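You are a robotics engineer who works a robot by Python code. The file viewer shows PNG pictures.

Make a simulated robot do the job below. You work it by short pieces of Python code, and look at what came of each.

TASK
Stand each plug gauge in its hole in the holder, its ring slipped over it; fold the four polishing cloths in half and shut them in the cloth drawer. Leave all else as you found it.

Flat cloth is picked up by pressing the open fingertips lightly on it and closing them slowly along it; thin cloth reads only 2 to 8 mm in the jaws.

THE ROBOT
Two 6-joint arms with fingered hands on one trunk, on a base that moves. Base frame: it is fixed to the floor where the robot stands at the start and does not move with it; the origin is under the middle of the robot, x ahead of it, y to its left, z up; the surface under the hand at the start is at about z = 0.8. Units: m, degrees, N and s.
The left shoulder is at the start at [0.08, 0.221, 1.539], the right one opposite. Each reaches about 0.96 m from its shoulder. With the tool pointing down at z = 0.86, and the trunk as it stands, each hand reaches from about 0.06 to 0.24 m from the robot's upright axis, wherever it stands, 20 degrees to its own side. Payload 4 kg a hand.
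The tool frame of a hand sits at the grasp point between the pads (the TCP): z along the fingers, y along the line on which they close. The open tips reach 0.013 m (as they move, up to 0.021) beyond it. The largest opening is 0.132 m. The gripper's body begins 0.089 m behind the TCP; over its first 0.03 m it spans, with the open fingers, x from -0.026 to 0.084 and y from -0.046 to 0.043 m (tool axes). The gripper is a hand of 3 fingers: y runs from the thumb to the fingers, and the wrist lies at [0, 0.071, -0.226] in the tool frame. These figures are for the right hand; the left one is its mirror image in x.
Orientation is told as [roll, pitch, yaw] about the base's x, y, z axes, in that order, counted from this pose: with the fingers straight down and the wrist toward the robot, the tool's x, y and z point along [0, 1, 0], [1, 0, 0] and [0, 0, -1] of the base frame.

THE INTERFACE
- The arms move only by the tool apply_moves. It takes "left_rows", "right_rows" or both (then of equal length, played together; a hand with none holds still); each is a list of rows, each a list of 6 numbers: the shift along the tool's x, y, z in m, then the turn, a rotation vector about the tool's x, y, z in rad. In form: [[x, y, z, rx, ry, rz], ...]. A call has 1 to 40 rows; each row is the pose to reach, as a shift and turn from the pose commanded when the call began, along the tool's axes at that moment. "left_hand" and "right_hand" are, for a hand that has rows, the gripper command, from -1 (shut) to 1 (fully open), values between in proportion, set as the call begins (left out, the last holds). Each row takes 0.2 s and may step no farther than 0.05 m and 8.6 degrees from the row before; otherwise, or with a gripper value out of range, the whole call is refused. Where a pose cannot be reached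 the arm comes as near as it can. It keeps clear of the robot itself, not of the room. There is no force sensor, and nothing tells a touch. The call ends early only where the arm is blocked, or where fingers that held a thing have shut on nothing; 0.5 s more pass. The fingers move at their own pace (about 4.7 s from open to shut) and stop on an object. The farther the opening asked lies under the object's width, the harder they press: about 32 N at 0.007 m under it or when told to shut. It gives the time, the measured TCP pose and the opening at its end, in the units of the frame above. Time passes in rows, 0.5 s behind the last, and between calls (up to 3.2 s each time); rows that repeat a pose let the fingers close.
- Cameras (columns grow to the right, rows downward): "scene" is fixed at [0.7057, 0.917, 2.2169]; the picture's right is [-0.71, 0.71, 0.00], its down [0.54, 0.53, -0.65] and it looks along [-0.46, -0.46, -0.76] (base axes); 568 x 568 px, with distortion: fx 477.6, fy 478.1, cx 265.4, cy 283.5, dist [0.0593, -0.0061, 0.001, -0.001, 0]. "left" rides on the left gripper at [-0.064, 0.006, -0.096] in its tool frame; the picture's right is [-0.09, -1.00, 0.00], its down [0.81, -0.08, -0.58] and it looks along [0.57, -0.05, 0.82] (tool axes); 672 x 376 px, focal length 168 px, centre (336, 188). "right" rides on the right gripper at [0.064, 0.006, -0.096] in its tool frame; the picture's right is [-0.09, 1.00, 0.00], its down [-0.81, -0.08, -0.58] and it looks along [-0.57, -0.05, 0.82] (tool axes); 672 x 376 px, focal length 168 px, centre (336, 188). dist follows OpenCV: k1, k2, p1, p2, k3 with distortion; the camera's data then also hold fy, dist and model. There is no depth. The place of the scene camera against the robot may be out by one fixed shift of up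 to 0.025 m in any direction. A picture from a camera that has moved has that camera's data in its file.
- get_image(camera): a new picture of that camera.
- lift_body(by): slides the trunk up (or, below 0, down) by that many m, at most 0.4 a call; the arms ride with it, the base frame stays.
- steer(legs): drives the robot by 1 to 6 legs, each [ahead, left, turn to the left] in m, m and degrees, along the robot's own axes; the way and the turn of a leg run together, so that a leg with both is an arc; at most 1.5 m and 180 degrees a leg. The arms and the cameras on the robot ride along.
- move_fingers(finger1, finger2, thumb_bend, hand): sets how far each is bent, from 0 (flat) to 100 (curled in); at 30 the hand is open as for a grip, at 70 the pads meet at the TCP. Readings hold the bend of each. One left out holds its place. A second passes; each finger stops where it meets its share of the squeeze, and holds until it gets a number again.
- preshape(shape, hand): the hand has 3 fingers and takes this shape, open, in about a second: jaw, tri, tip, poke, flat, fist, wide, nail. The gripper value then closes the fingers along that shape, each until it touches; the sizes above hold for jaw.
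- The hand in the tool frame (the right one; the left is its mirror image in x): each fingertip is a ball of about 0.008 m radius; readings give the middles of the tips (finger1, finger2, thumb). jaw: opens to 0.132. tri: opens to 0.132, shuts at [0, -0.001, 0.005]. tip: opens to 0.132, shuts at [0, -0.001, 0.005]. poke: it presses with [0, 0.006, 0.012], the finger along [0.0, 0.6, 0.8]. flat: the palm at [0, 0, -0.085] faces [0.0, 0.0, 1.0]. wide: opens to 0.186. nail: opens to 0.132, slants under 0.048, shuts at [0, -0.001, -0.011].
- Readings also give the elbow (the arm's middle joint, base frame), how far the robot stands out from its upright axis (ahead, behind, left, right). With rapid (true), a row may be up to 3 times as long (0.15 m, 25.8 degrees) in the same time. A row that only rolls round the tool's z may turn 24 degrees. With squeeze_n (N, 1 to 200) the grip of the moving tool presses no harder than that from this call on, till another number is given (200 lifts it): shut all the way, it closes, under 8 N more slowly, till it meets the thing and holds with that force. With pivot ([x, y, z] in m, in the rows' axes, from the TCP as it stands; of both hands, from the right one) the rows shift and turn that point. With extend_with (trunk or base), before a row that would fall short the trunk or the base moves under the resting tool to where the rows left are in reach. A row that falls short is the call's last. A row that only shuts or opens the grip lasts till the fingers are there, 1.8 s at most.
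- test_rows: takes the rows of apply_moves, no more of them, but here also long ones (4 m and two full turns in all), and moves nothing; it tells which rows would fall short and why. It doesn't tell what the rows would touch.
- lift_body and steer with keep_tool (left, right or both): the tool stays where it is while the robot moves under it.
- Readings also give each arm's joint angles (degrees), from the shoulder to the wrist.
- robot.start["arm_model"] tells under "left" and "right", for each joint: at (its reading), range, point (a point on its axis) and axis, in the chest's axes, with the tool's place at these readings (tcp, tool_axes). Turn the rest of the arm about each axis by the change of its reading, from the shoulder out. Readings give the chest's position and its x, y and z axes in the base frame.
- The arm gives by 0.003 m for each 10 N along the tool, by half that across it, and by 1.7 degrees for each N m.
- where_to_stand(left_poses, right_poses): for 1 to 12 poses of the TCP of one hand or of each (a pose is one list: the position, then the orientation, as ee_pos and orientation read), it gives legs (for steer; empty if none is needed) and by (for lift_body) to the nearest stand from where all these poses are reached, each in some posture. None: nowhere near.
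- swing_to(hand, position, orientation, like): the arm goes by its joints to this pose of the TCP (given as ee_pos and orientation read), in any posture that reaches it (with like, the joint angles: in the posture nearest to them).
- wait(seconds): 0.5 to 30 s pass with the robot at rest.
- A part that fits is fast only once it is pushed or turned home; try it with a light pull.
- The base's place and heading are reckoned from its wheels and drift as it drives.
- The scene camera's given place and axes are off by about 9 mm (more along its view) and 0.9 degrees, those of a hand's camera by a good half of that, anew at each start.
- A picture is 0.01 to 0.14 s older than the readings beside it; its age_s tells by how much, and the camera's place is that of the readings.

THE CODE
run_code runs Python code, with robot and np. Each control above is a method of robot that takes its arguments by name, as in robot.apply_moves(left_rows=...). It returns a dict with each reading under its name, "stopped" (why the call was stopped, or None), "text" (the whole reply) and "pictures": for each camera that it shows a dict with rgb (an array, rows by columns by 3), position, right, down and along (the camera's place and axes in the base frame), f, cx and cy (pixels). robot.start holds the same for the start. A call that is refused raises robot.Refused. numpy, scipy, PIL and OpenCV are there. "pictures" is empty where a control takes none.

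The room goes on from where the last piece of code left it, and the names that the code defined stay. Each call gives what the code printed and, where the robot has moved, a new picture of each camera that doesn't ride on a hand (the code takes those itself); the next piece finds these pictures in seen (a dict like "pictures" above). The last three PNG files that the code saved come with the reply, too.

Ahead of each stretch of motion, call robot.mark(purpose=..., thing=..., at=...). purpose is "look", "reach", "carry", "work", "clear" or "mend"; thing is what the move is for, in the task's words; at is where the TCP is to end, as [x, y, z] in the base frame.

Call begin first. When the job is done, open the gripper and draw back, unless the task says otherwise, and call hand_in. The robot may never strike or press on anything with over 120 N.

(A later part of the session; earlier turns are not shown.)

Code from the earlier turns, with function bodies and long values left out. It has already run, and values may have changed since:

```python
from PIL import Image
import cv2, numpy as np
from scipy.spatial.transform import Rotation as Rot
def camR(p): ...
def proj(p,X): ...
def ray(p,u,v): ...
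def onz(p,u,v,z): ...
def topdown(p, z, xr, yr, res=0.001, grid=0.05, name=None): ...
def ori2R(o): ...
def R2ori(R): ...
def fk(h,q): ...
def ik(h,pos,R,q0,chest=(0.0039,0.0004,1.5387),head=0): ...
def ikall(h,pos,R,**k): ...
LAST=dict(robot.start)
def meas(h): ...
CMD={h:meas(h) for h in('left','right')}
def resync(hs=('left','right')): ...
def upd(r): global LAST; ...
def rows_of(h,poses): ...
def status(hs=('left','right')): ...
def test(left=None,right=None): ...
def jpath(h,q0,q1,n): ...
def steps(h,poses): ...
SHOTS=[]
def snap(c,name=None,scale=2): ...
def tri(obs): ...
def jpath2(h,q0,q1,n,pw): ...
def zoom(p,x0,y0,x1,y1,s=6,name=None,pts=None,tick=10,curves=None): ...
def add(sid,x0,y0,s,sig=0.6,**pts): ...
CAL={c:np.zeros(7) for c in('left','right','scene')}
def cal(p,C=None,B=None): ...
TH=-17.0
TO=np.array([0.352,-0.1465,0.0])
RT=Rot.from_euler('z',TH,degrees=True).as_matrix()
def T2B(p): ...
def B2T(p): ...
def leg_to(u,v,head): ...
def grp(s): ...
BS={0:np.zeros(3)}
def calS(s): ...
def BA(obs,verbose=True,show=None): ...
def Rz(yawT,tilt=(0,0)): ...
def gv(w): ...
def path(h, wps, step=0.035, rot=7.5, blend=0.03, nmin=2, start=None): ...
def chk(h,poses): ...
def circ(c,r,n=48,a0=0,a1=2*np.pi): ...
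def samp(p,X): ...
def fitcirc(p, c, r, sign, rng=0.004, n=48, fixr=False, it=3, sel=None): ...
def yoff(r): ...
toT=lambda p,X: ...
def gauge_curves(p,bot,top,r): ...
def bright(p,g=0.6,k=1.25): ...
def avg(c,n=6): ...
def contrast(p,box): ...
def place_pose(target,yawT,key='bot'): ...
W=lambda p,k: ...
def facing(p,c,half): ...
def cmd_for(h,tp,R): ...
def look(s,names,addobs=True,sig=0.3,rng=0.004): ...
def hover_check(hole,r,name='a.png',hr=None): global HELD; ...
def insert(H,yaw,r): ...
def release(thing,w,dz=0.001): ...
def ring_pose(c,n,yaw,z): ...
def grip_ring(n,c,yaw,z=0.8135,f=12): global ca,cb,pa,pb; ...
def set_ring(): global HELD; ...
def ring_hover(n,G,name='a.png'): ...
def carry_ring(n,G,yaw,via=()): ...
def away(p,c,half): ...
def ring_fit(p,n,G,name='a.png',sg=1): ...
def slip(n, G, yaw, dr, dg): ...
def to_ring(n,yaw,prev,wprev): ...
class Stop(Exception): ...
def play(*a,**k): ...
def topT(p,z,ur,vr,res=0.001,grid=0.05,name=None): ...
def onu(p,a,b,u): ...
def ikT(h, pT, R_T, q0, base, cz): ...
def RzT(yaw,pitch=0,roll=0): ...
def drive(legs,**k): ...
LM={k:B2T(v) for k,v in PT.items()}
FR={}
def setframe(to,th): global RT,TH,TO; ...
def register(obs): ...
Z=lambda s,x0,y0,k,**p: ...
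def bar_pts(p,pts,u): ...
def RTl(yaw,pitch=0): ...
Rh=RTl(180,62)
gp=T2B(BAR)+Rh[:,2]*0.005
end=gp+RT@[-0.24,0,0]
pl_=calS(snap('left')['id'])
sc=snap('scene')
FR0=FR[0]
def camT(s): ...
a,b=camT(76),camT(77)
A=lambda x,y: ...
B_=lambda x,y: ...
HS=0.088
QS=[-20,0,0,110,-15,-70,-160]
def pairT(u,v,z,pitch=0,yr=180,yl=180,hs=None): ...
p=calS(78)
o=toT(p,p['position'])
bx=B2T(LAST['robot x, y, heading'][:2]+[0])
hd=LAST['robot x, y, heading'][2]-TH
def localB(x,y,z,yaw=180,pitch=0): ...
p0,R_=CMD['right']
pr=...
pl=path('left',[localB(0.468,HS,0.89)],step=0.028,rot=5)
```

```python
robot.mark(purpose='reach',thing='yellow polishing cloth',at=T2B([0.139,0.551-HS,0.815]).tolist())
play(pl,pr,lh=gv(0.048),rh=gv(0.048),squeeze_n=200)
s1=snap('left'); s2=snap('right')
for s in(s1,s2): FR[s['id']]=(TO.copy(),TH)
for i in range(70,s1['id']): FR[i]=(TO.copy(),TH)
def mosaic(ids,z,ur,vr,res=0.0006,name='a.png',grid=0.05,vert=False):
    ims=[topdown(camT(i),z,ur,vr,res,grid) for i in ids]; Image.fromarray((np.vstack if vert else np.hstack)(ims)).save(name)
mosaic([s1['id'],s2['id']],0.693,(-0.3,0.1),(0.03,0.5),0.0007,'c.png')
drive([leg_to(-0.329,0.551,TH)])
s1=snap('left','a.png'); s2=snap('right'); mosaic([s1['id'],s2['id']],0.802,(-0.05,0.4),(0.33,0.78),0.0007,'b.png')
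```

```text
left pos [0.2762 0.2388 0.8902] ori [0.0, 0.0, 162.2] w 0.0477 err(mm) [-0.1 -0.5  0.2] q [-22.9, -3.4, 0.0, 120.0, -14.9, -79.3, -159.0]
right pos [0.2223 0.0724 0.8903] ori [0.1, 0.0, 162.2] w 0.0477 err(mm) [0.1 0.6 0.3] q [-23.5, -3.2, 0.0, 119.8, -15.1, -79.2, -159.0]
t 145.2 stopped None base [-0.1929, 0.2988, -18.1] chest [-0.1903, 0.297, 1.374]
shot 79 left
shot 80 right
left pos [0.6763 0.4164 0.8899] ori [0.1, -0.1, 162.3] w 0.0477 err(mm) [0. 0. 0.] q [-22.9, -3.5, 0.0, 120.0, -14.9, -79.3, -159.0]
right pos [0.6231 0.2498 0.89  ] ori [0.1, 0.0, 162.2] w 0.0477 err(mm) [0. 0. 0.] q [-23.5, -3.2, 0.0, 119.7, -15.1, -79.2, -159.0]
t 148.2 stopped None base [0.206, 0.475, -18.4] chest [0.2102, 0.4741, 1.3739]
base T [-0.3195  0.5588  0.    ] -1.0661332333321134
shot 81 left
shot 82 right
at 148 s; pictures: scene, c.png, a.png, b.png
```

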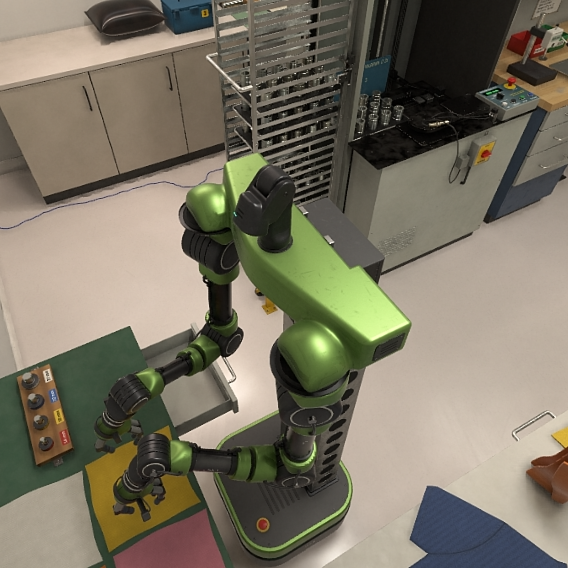

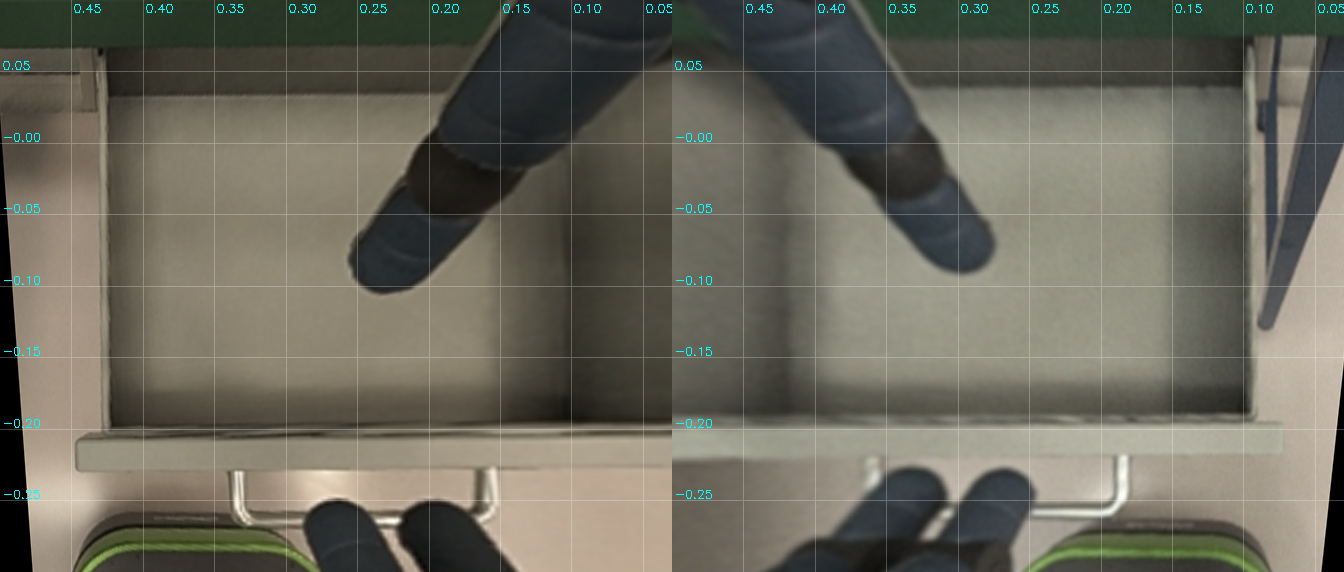

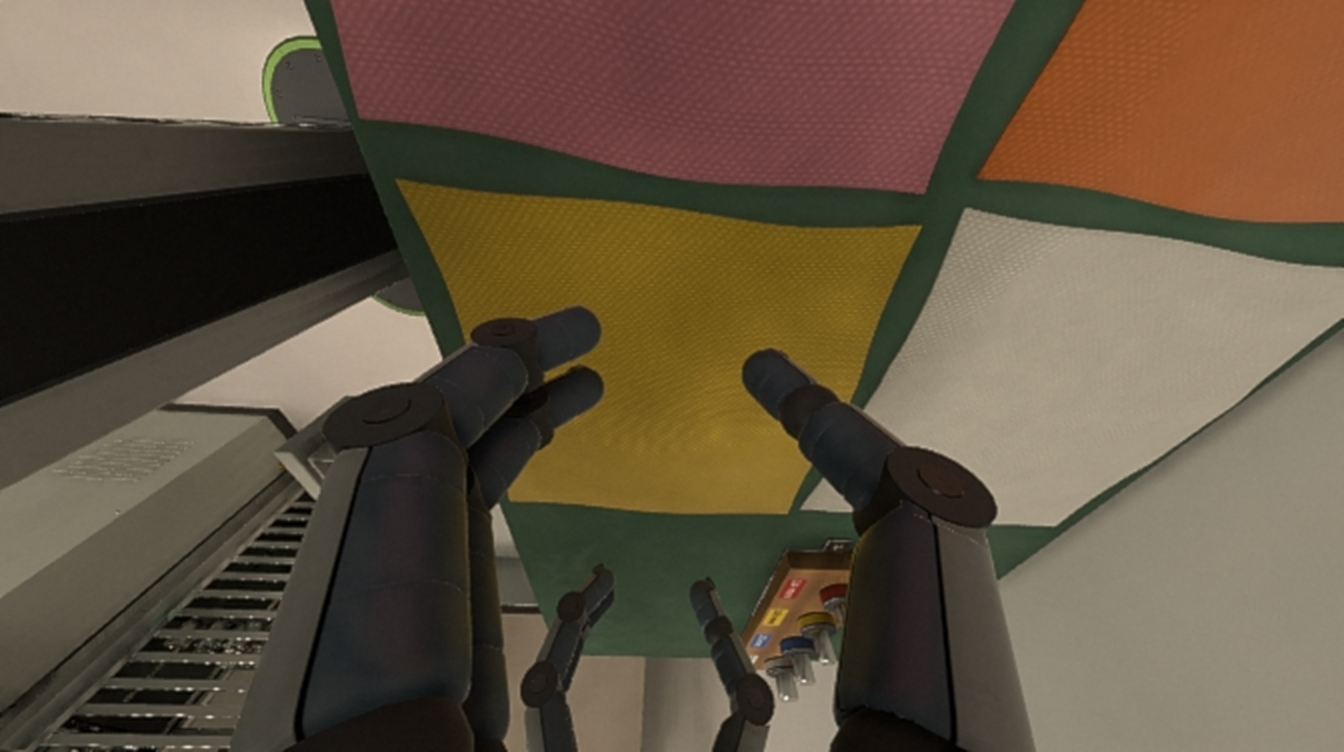

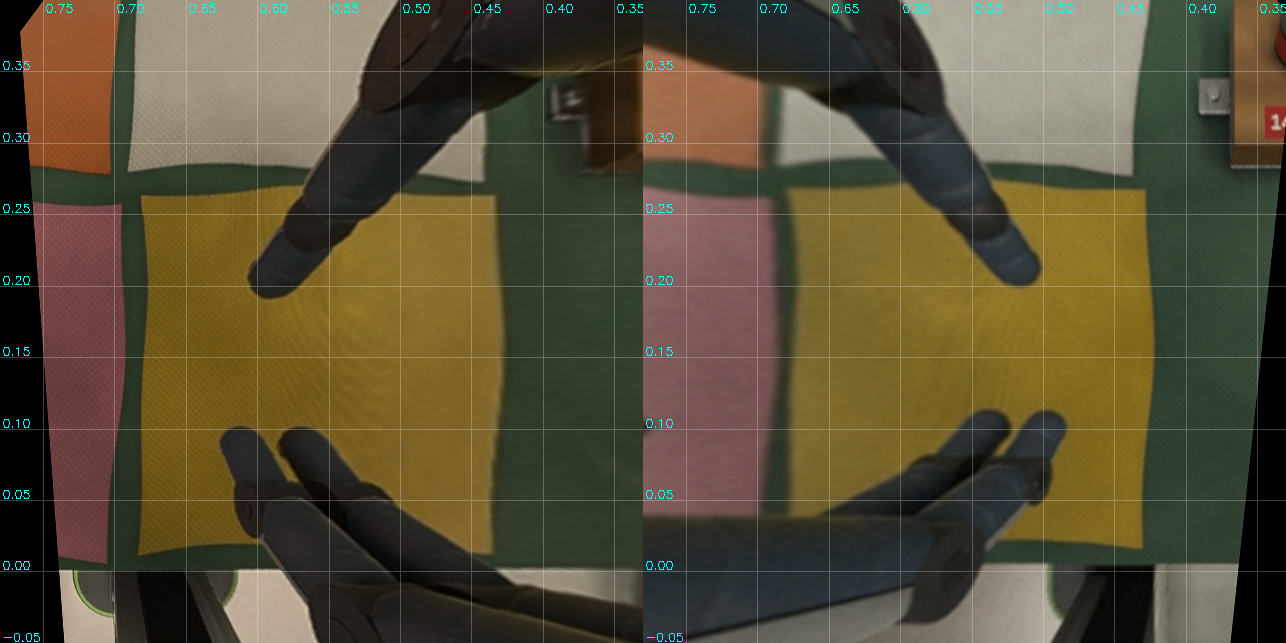

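```python
FR[81]=FR[82]=(TO.copy(),TH)
setframe(TO+RT@[0.004,0.002,0],TH)
pL=SHOTS[81]; CAL['left'][:3]+=camR(pL)@(RT@[0.0035,-0.002,0])
def pairB(u,v,z,pitch=0,yr=180,yl=180,hs=None,du=0):
    P_=pairT(u,v,z,pitch,yr,yl,hs); return {h:(T2B(P_[h][0]+[du*(1 if h=='left' else -1),0,0]),RT@P_[h][1]) for h in P_}
def pair_path(wps,**k):
    pl=path('left',[w['left'] for w in wps],**k); pr=path('right',[w['right'] for w in wps],**k)
    if len(pl)!=len(pr):
        k['nmin']=max(len(pl),len(pr)); pl=path('left',[w['left'] for w in wps],**k); pr=path('right',[w['right'] for w in wps],**k)
    return pl,pr
def both(name='a.png',box=(200,100,472,300),s=3):
    a=snap('left'); b=snap('right'); FR[a['id']]=FR[b['id']]=(TO.copy(),TH)
    if name: Image.fromarray(np.vstack([zoom(bright(a,0.75,1.15),*box,s),zoom(bright(b,0.75,1.15),*box,s)])).save(name)
    return a['id'],b['id']
def tips(): print('L',LAST['left_fingertips'],'R',LAST['right_fingertips'])
def press(u,v,z=0.8135,name='cloth',**k):
    hi=pairB(u,v,0.826,**k); lo=pairB(u,v,z,**k); mid=pairB(u,v,0.818,**k)
    pl,pr=pair_path([hi],step=0.025); pl+=[mid['left'],lo['left']]; pr+=[mid['right'],lo['right']]
    robot.mark(purpose='reach',thing=name,at=lo['right'][0].tolist()); play(pl,pr); tips()
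press(0.140,0.552,name='yellow polishing cloth'); both(box=(100,60,572,300));
```

```text
left pos [0.6725 0.4162 0.8144] ori [0.0, -0.1, 162.7] w 0.048 err(mm) [-0.7 -0.1  0.9] q [-23.4, -6.5, 0.0, 110.0, -16.5, -67.0, -154.5]
right pos [0.6197 0.2481 0.8151] ori [0.2, -0.3, 162.7] w 0.048 err(mm) [-1.1 -0.2  1.6] q [-23.1, -6.2, 0.0, 109.9, -15.5, -66.9, -156.4]
t 149.9 stopped None base [0.206, 0.475, -18.4] chest [0.2086, 0.4742, 1.3741]
L [[-0.0122, 0.0322, 0.0052], [0.012, 0.0325, 0.0043], [-0.0001, -0.0328, 0.0048]] R [[0.0126, 0.0317, 0.0052], [-0.0111, 0.0321, 0.0048], [-0.0002, -0.0323, 0.0041]]
shot 83 left
shot 84 right
at 150 s; pictures: scene, a.png
```

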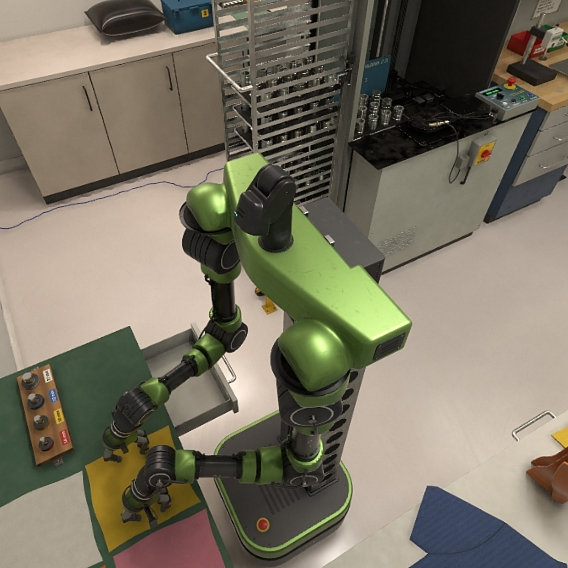

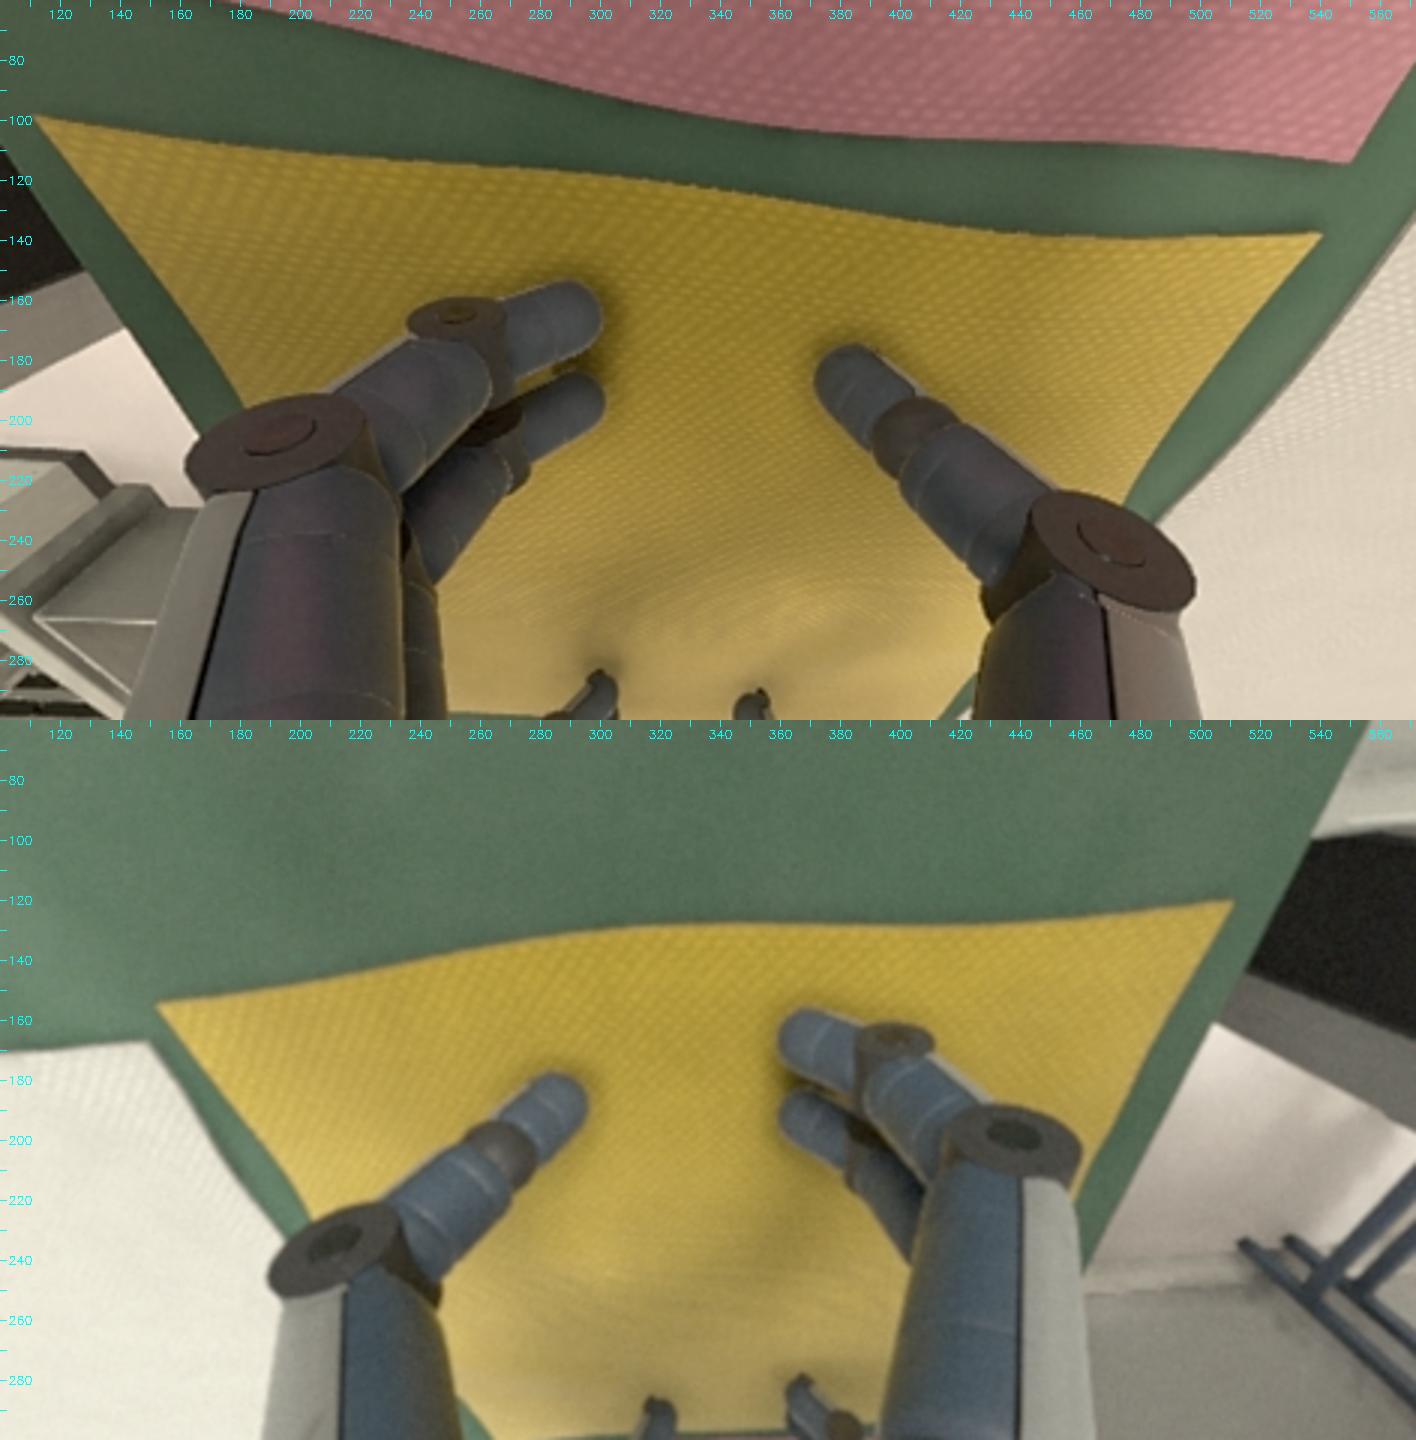

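```python
lo=pairB(0.140,0.552,0.8118,pitch=-1.2)
robot.mark(purpose='work',thing='yellow polishing cloth',at=lo['right'][0].tolist())
play([lo['left']]*3,[lo['right']]*3,lh=-1,rh=-1); tips()
i,j=both(box=(100,60,572,330))
```

```text
left pos [0.6733 0.4158 0.8148] ori [0.0, -0.8, 162.7] w 0.035 err(mm) [ 0.1 -0.5  3. ] q [-23.1, -5.9, 0.0, 109.6, -16.1, -67.8, -154.9]
right pos [0.6208 0.2479 0.8154] ori [-0.1, -1.0, 162.7] w 0.0325 err(mm) [-0.  -0.4  3.6] q [-22.7, -5.6, 0.0, 109.5, -14.7, -67.6, -156.9]
t 151.1 stopped None base [0.206, 0.475, -18.4] chest [0.2079, 0.4743, 1.374]
L [[-0.0125, 0.0195, 0.005], [0.0117, 0.0194, 0.005], [-0.0001, -0.0323, 0.0047]] R [[0.0121, 0.0256, 0.0058], [-0.0123, 0.0311, 0.0064], [-0.0003, -0.0241, 0.005]]
shot 85 left
shot 86 right
at 151 s; pictures: scene, a.png
```

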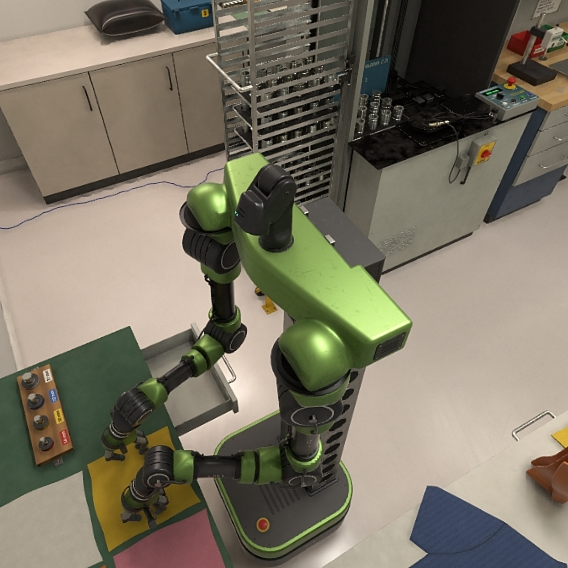

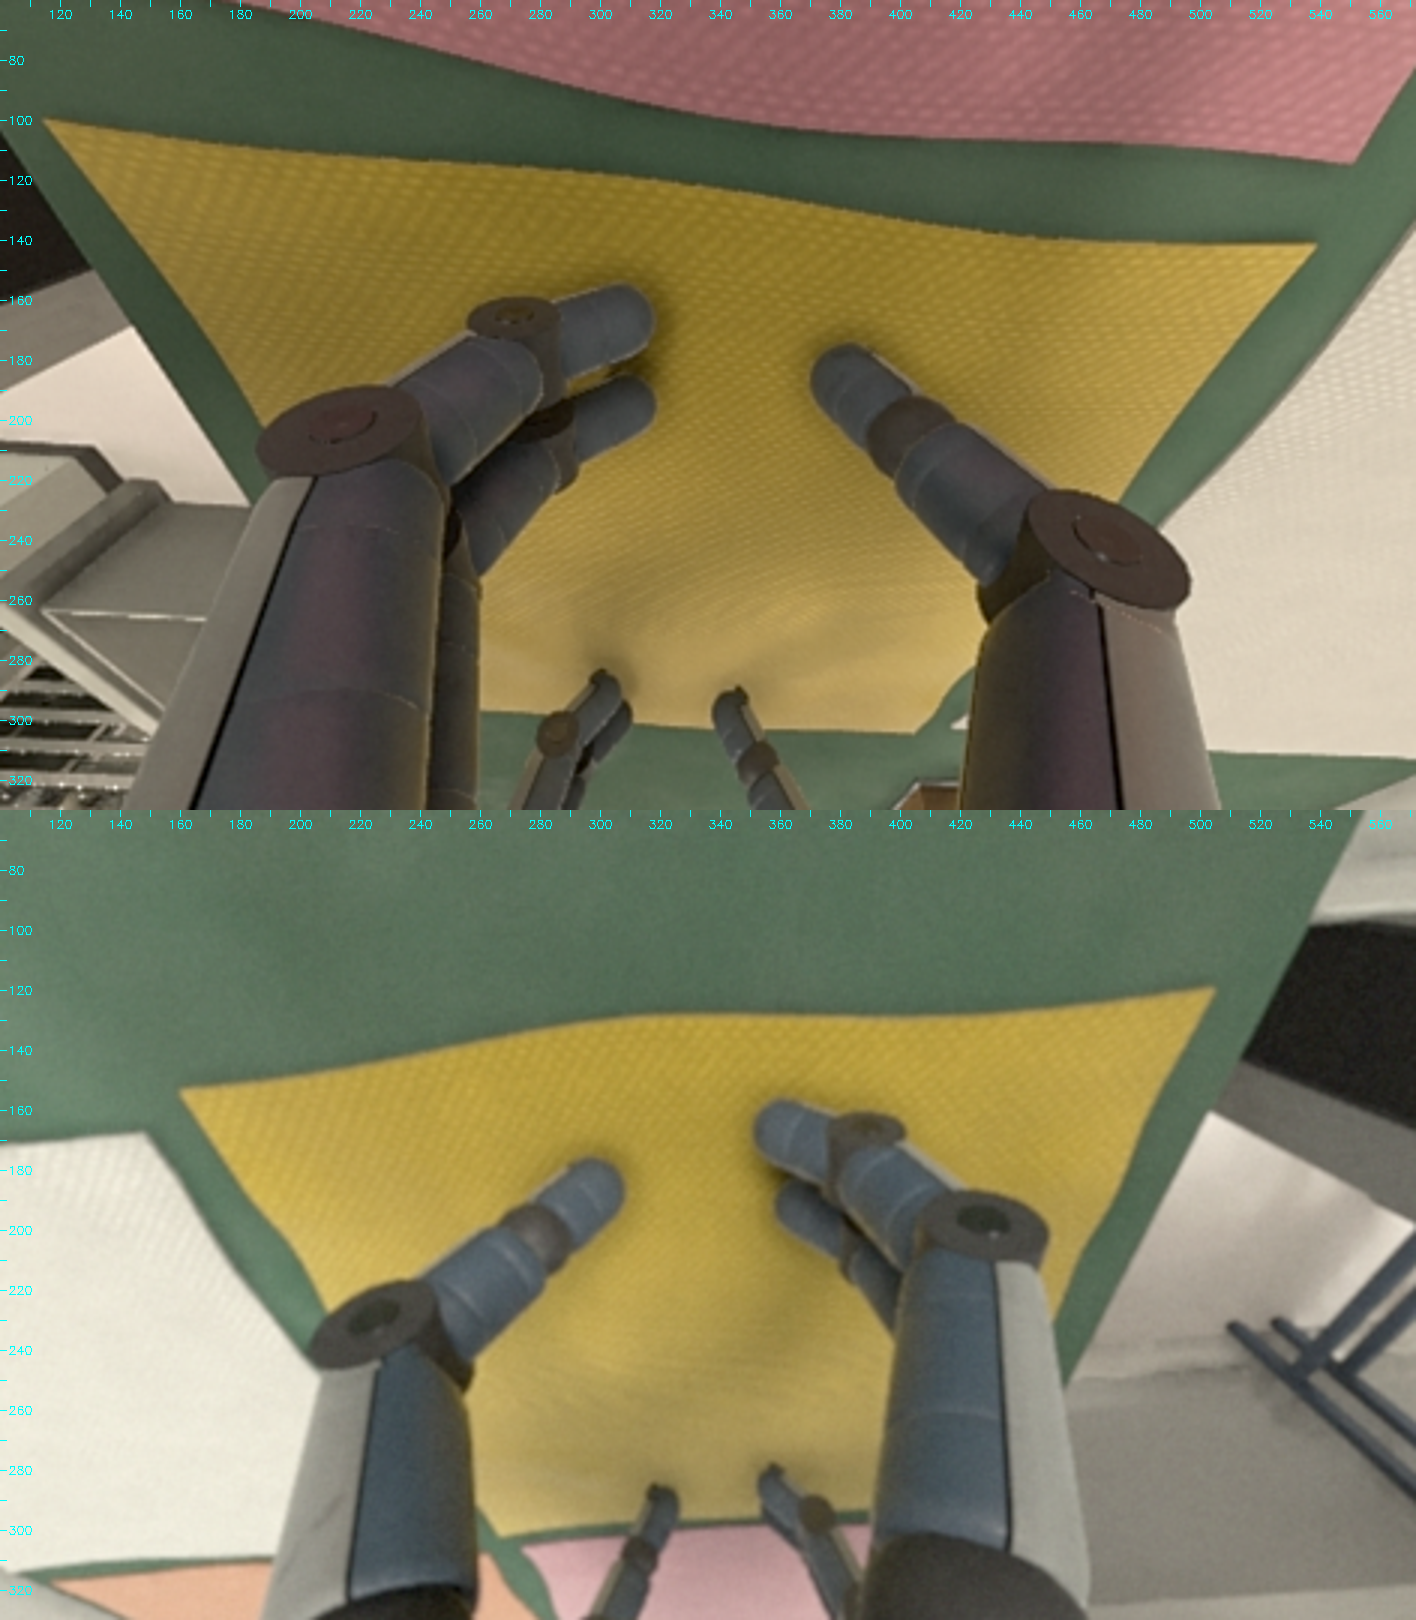

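```python
i,j=both(box=(100,60,572,330))
```

```text
shot 87 left
shot 88 right
at 152 s; pictures: a.png
```

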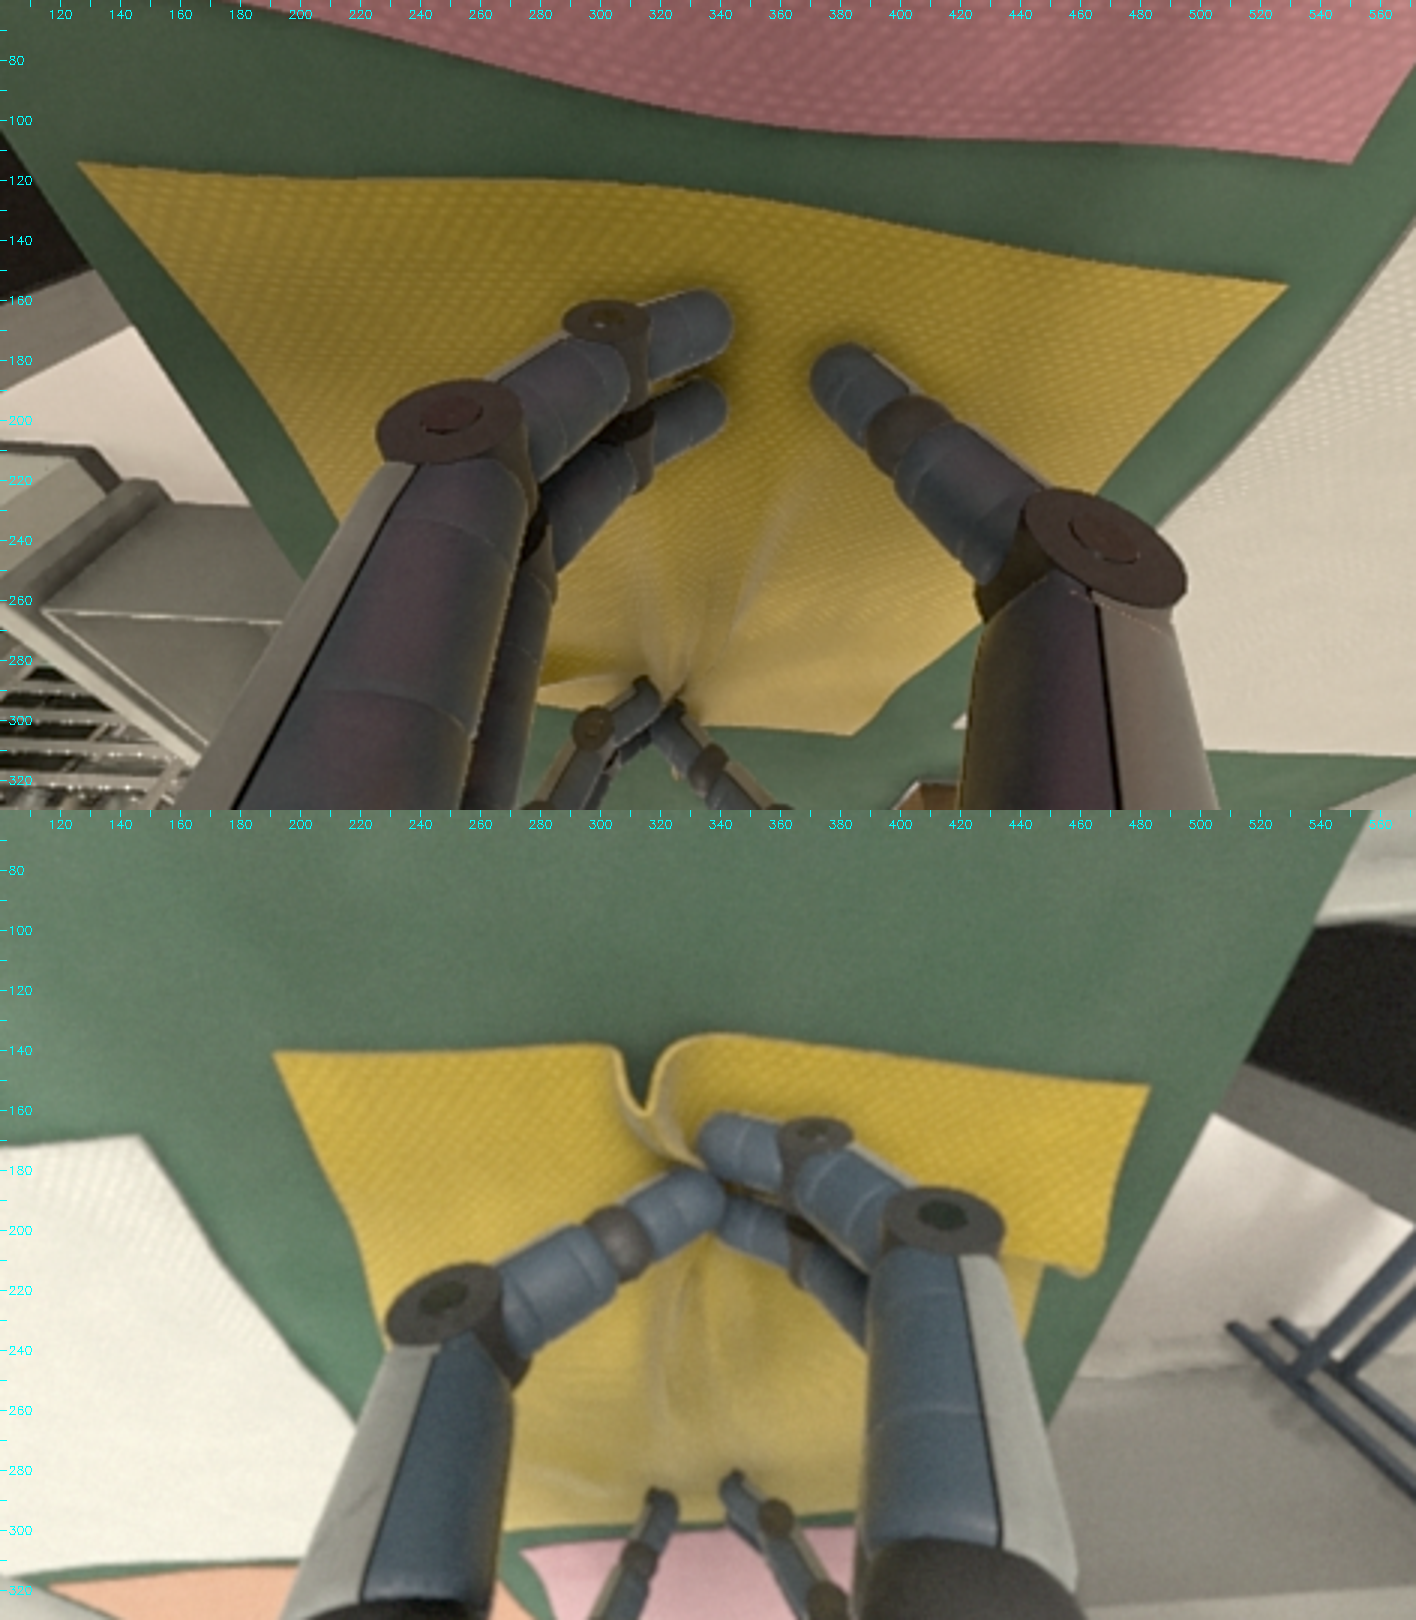

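```python
up=pairB(0.140,0.552,0.819,pitch=-0.5)['left']
robot.mark(purpose='mend',thing='yellow polishing cloth',at=lo['left'][0].tolist())
play(left=[up]*4,lh=gv(0.048)); tips(); print(LAST['right_width'])
i,j=both(box=(100,60,572,330))
```

```text
left pos [0.6725 0.4165 0.8197] ori [0.0, -0.8, 162.8] w 0.048 err(mm) [-0.7  0.2  0.7] q [-23.2, -6.0, 0.0, 110.6, -16.0, -68.6, -155.1]
t 153.7 stopped None base [0.206, 0.475, -18.4] chest [0.2087, 0.4741, 1.374]
L [[-0.0122, 0.0321, 0.0058], [0.0123, 0.0323, 0.005], [0.0001, -0.0331, 0.0037]] R [[0.0121, 0.0131, 0.0036], [-0.0123, 0.0134, 0.003], [-0.0004, 0.0015, -0.0014]]
0.0105
shot 89 left
shot 90 right
at 154 s; pictures: scene, a.png
```

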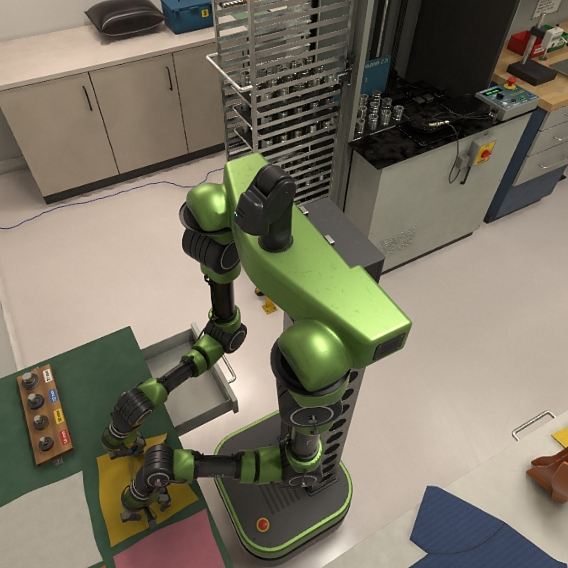

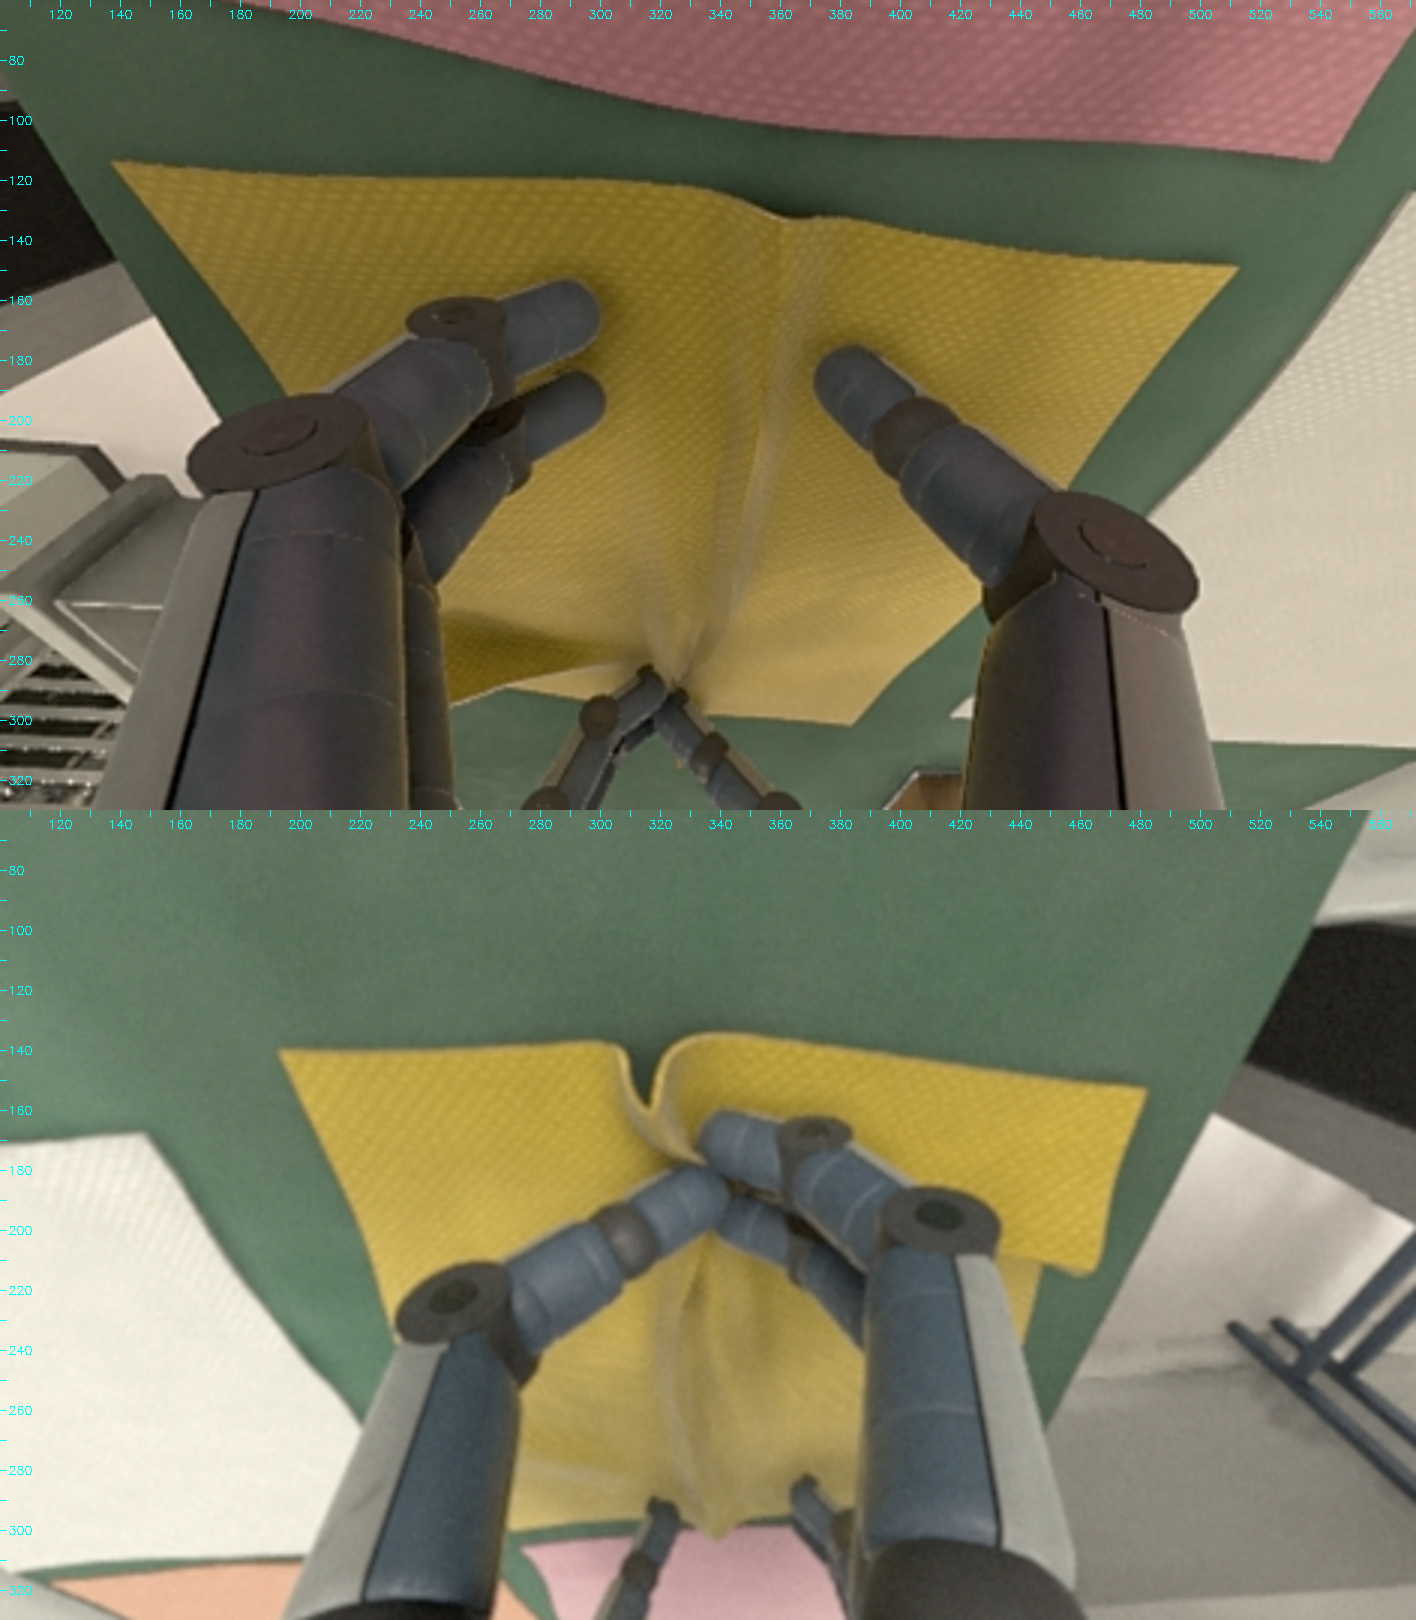

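```python
a,b=camT(89),camT(90)
print('left corners',onz(a,100+113/3,60+162/3,0.802),onz(a,100+1238/3,60+267/3,0.802),'ridge',onz(a,100+790/3,60+217/3,0.808))
print('right corners',onz(b,100+1146/3,60+(1088-810)/3,0.802),onz(b,100+279/3,60+(1050-810)/3,0.802),'ridge',onz(b,100+648/3,60+(1110-810)/3,0.82))
a,b=camT(83),camT(84)
print('before L',onz(a,100+33/3,60+116/3,0.802),onz(a,100+1322/3,60+233/3,0.802),'R',onz(b,100+1233/3,60+(901-720)/3,0.802),onz(b,100+157/3,60+(1005-720)/3,0.802))
print(B2T(meas('left')[0]),B2T(meas('right')[0]))
mosaic([89,90],0.802,(-0.02,0.3),(0.40,0.72),0.0005,'a.png')
```

```text
left corners [0.014  0.6707 0.802 ] [0.2546 0.6685 0.802 ] ridge [0.1519 0.6729 0.808 ]
right corners [0.0227 0.4515 0.802 ] [0.2271 0.4198 0.802 ] ridge [0.1439 0.4354 0.82  ]
before L [0.0119 0.6792 0.802 ] [0.2628 0.6776 0.802 ] R [0.0124 0.4291 0.802 ] [0.2625 0.4271 0.802 ]
[0.1392 0.64   0.8197] [0.1406 0.4637 0.8149]
at 154 s; pictures: a.png
```

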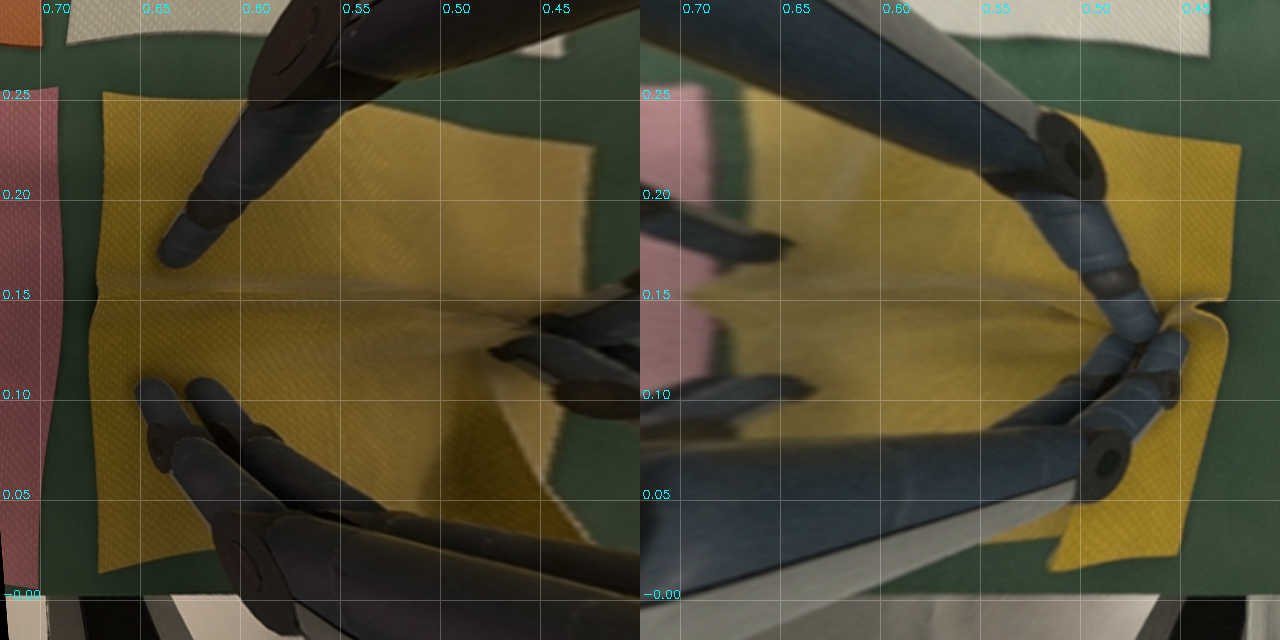

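```python
loL=(T2B([0.134,0.636,0.8112]),RTl(180,-0.3))
play(left=[(loL[0]+[0,0,0.005],loL[1]),loL],quiet=False); tips()
play(left=[loL]*2,lh=-1); tips()
i,j=both(box=(100,60,572,330))
```

```text
left pos [0.666  0.4142 0.8142] ori [0.2, -0.3, 162.7] w 0.0484 err(mm) [-0.3 -0.1  3. ] q [-24.2, -6.9, 0.0, 110.5, -16.8, -67.3, -153.6]
t 154.5 stopped None base [0.206, 0.475, -18.4] chest [0.2083, 0.4742, 1.3741]
L [[-0.0122, 0.0321, 0.0058], [0.0123, 0.0323, 0.005], [0.0001, -0.0331, 0.0037]] R [[0.0121, 0.0131, 0.0036], [-0.0123, 0.0134, 0.003], [-0.0004, 0.0015, -0.0014]]
left pos [0.6678 0.4134 0.8152] ori [-0.2, 0.0, 162.7] w 0.0 err(mm) [ 1.5 -0.9  4. ] q [-24.4, -6.8, 0.0, 110.4, -17.3, -67.3, -153.6]
t 157.3 stopped stopped in row 2 (left hand): the held thing left the tool; the commanded pose is now the measured one base [0.206, 0.475, -18.4] chest [0.2088, 0.4741, 1.3739]
time_s: 157.3
left_ee_pos: [0.6678, 0.4134, 0.8152]
left_orientation: [-0.2, 0.0, 162.7]
left_width: 0.0
left_shape: jaw
left_bend: [70.0, 70.0, 70.0]
left_fingertips: [[-0.0128, 0.007, 0.0044], [0.0119, 0.0055, 0.0066], [0.0001, -0.0029, 0.0038]]
left_joint angles: [-24.4, -6.8, 0.0, 110.4, -17.3, -67.3, -153.6]
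left_elbow: [0.347, 0.664, 0.997]
right_ee_pos: [0.6221, 0.2475, 0.8155]
right_orientation: [-0.1, -1.1, 162.8]
right_width: 0.0102
right_shape: jaw
right_bend: [68.0, 68.0, 79.0]
right_fingertips: [[0.0121, 0.0131, 0.0036], [-0.0123, 0.0134, 0.003], [-0.0004, 0.0015, -0.0014]]
right_joint angles: [-22.6, -5.4, 0.0, 109.4, -14.5, -67.8, -157.1]
right_elbow: [0.218, 0.24, 0.997]
left joints allow a turn about the tool's z of: [10.0, -80.0]
trunk travel left (down, up): [-0.627, 0.213]
robot x, y, heading: [0.206, 0.475, -18.4]
stands out: [0.52, 0.29, 0.32, 0.31]
chest position: [0.2088, 0.4741, 1.3739]
chest axes: [[0.9511, -0.3089, -0.0011], [0.3089, 0.9511, -0.0001], [0.0011, -0.0003, 1.0]]
stopped in row 2 (left hand): the held thing left the tool; the commanded pose is now the measured one
Traceback (most recent call last):
  File "code68", line 3, in <module>
    play(left=[loL]*2,lh=-1); tips()
    ~~~~^^^^^^^^^^^^^^^^^^^^
  File "code42", line 5, in play
    if r['stopped']: raise Stop(r['stopped'])
                     ^^^^^^^^^^^^^^^^^^^^^^^^
Stop: stopped in row 2 (left hand): the held thing left the tool; the commanded pose is now the measured one
at 157 s; pictures: scene
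```

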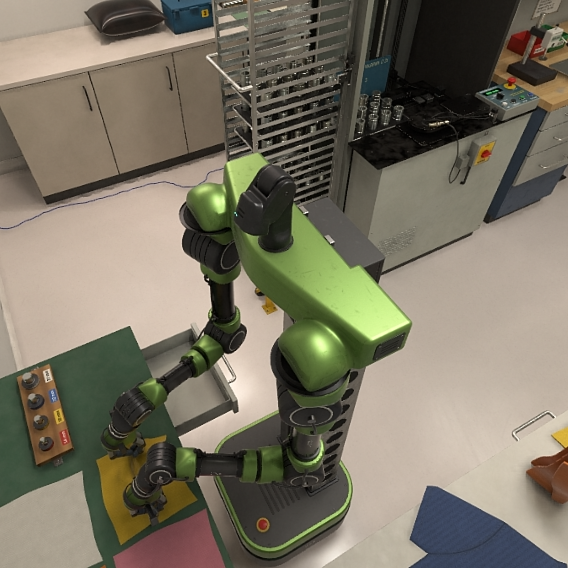

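```python
i,j=both(box=(100,60,572,330)); zoom(bright(SHOTS[i]),270,110,410,250,8,'b.png');
```

```text
shot 91 left
shot 92 right
at 158 s; pictures: a.png, b.png
```

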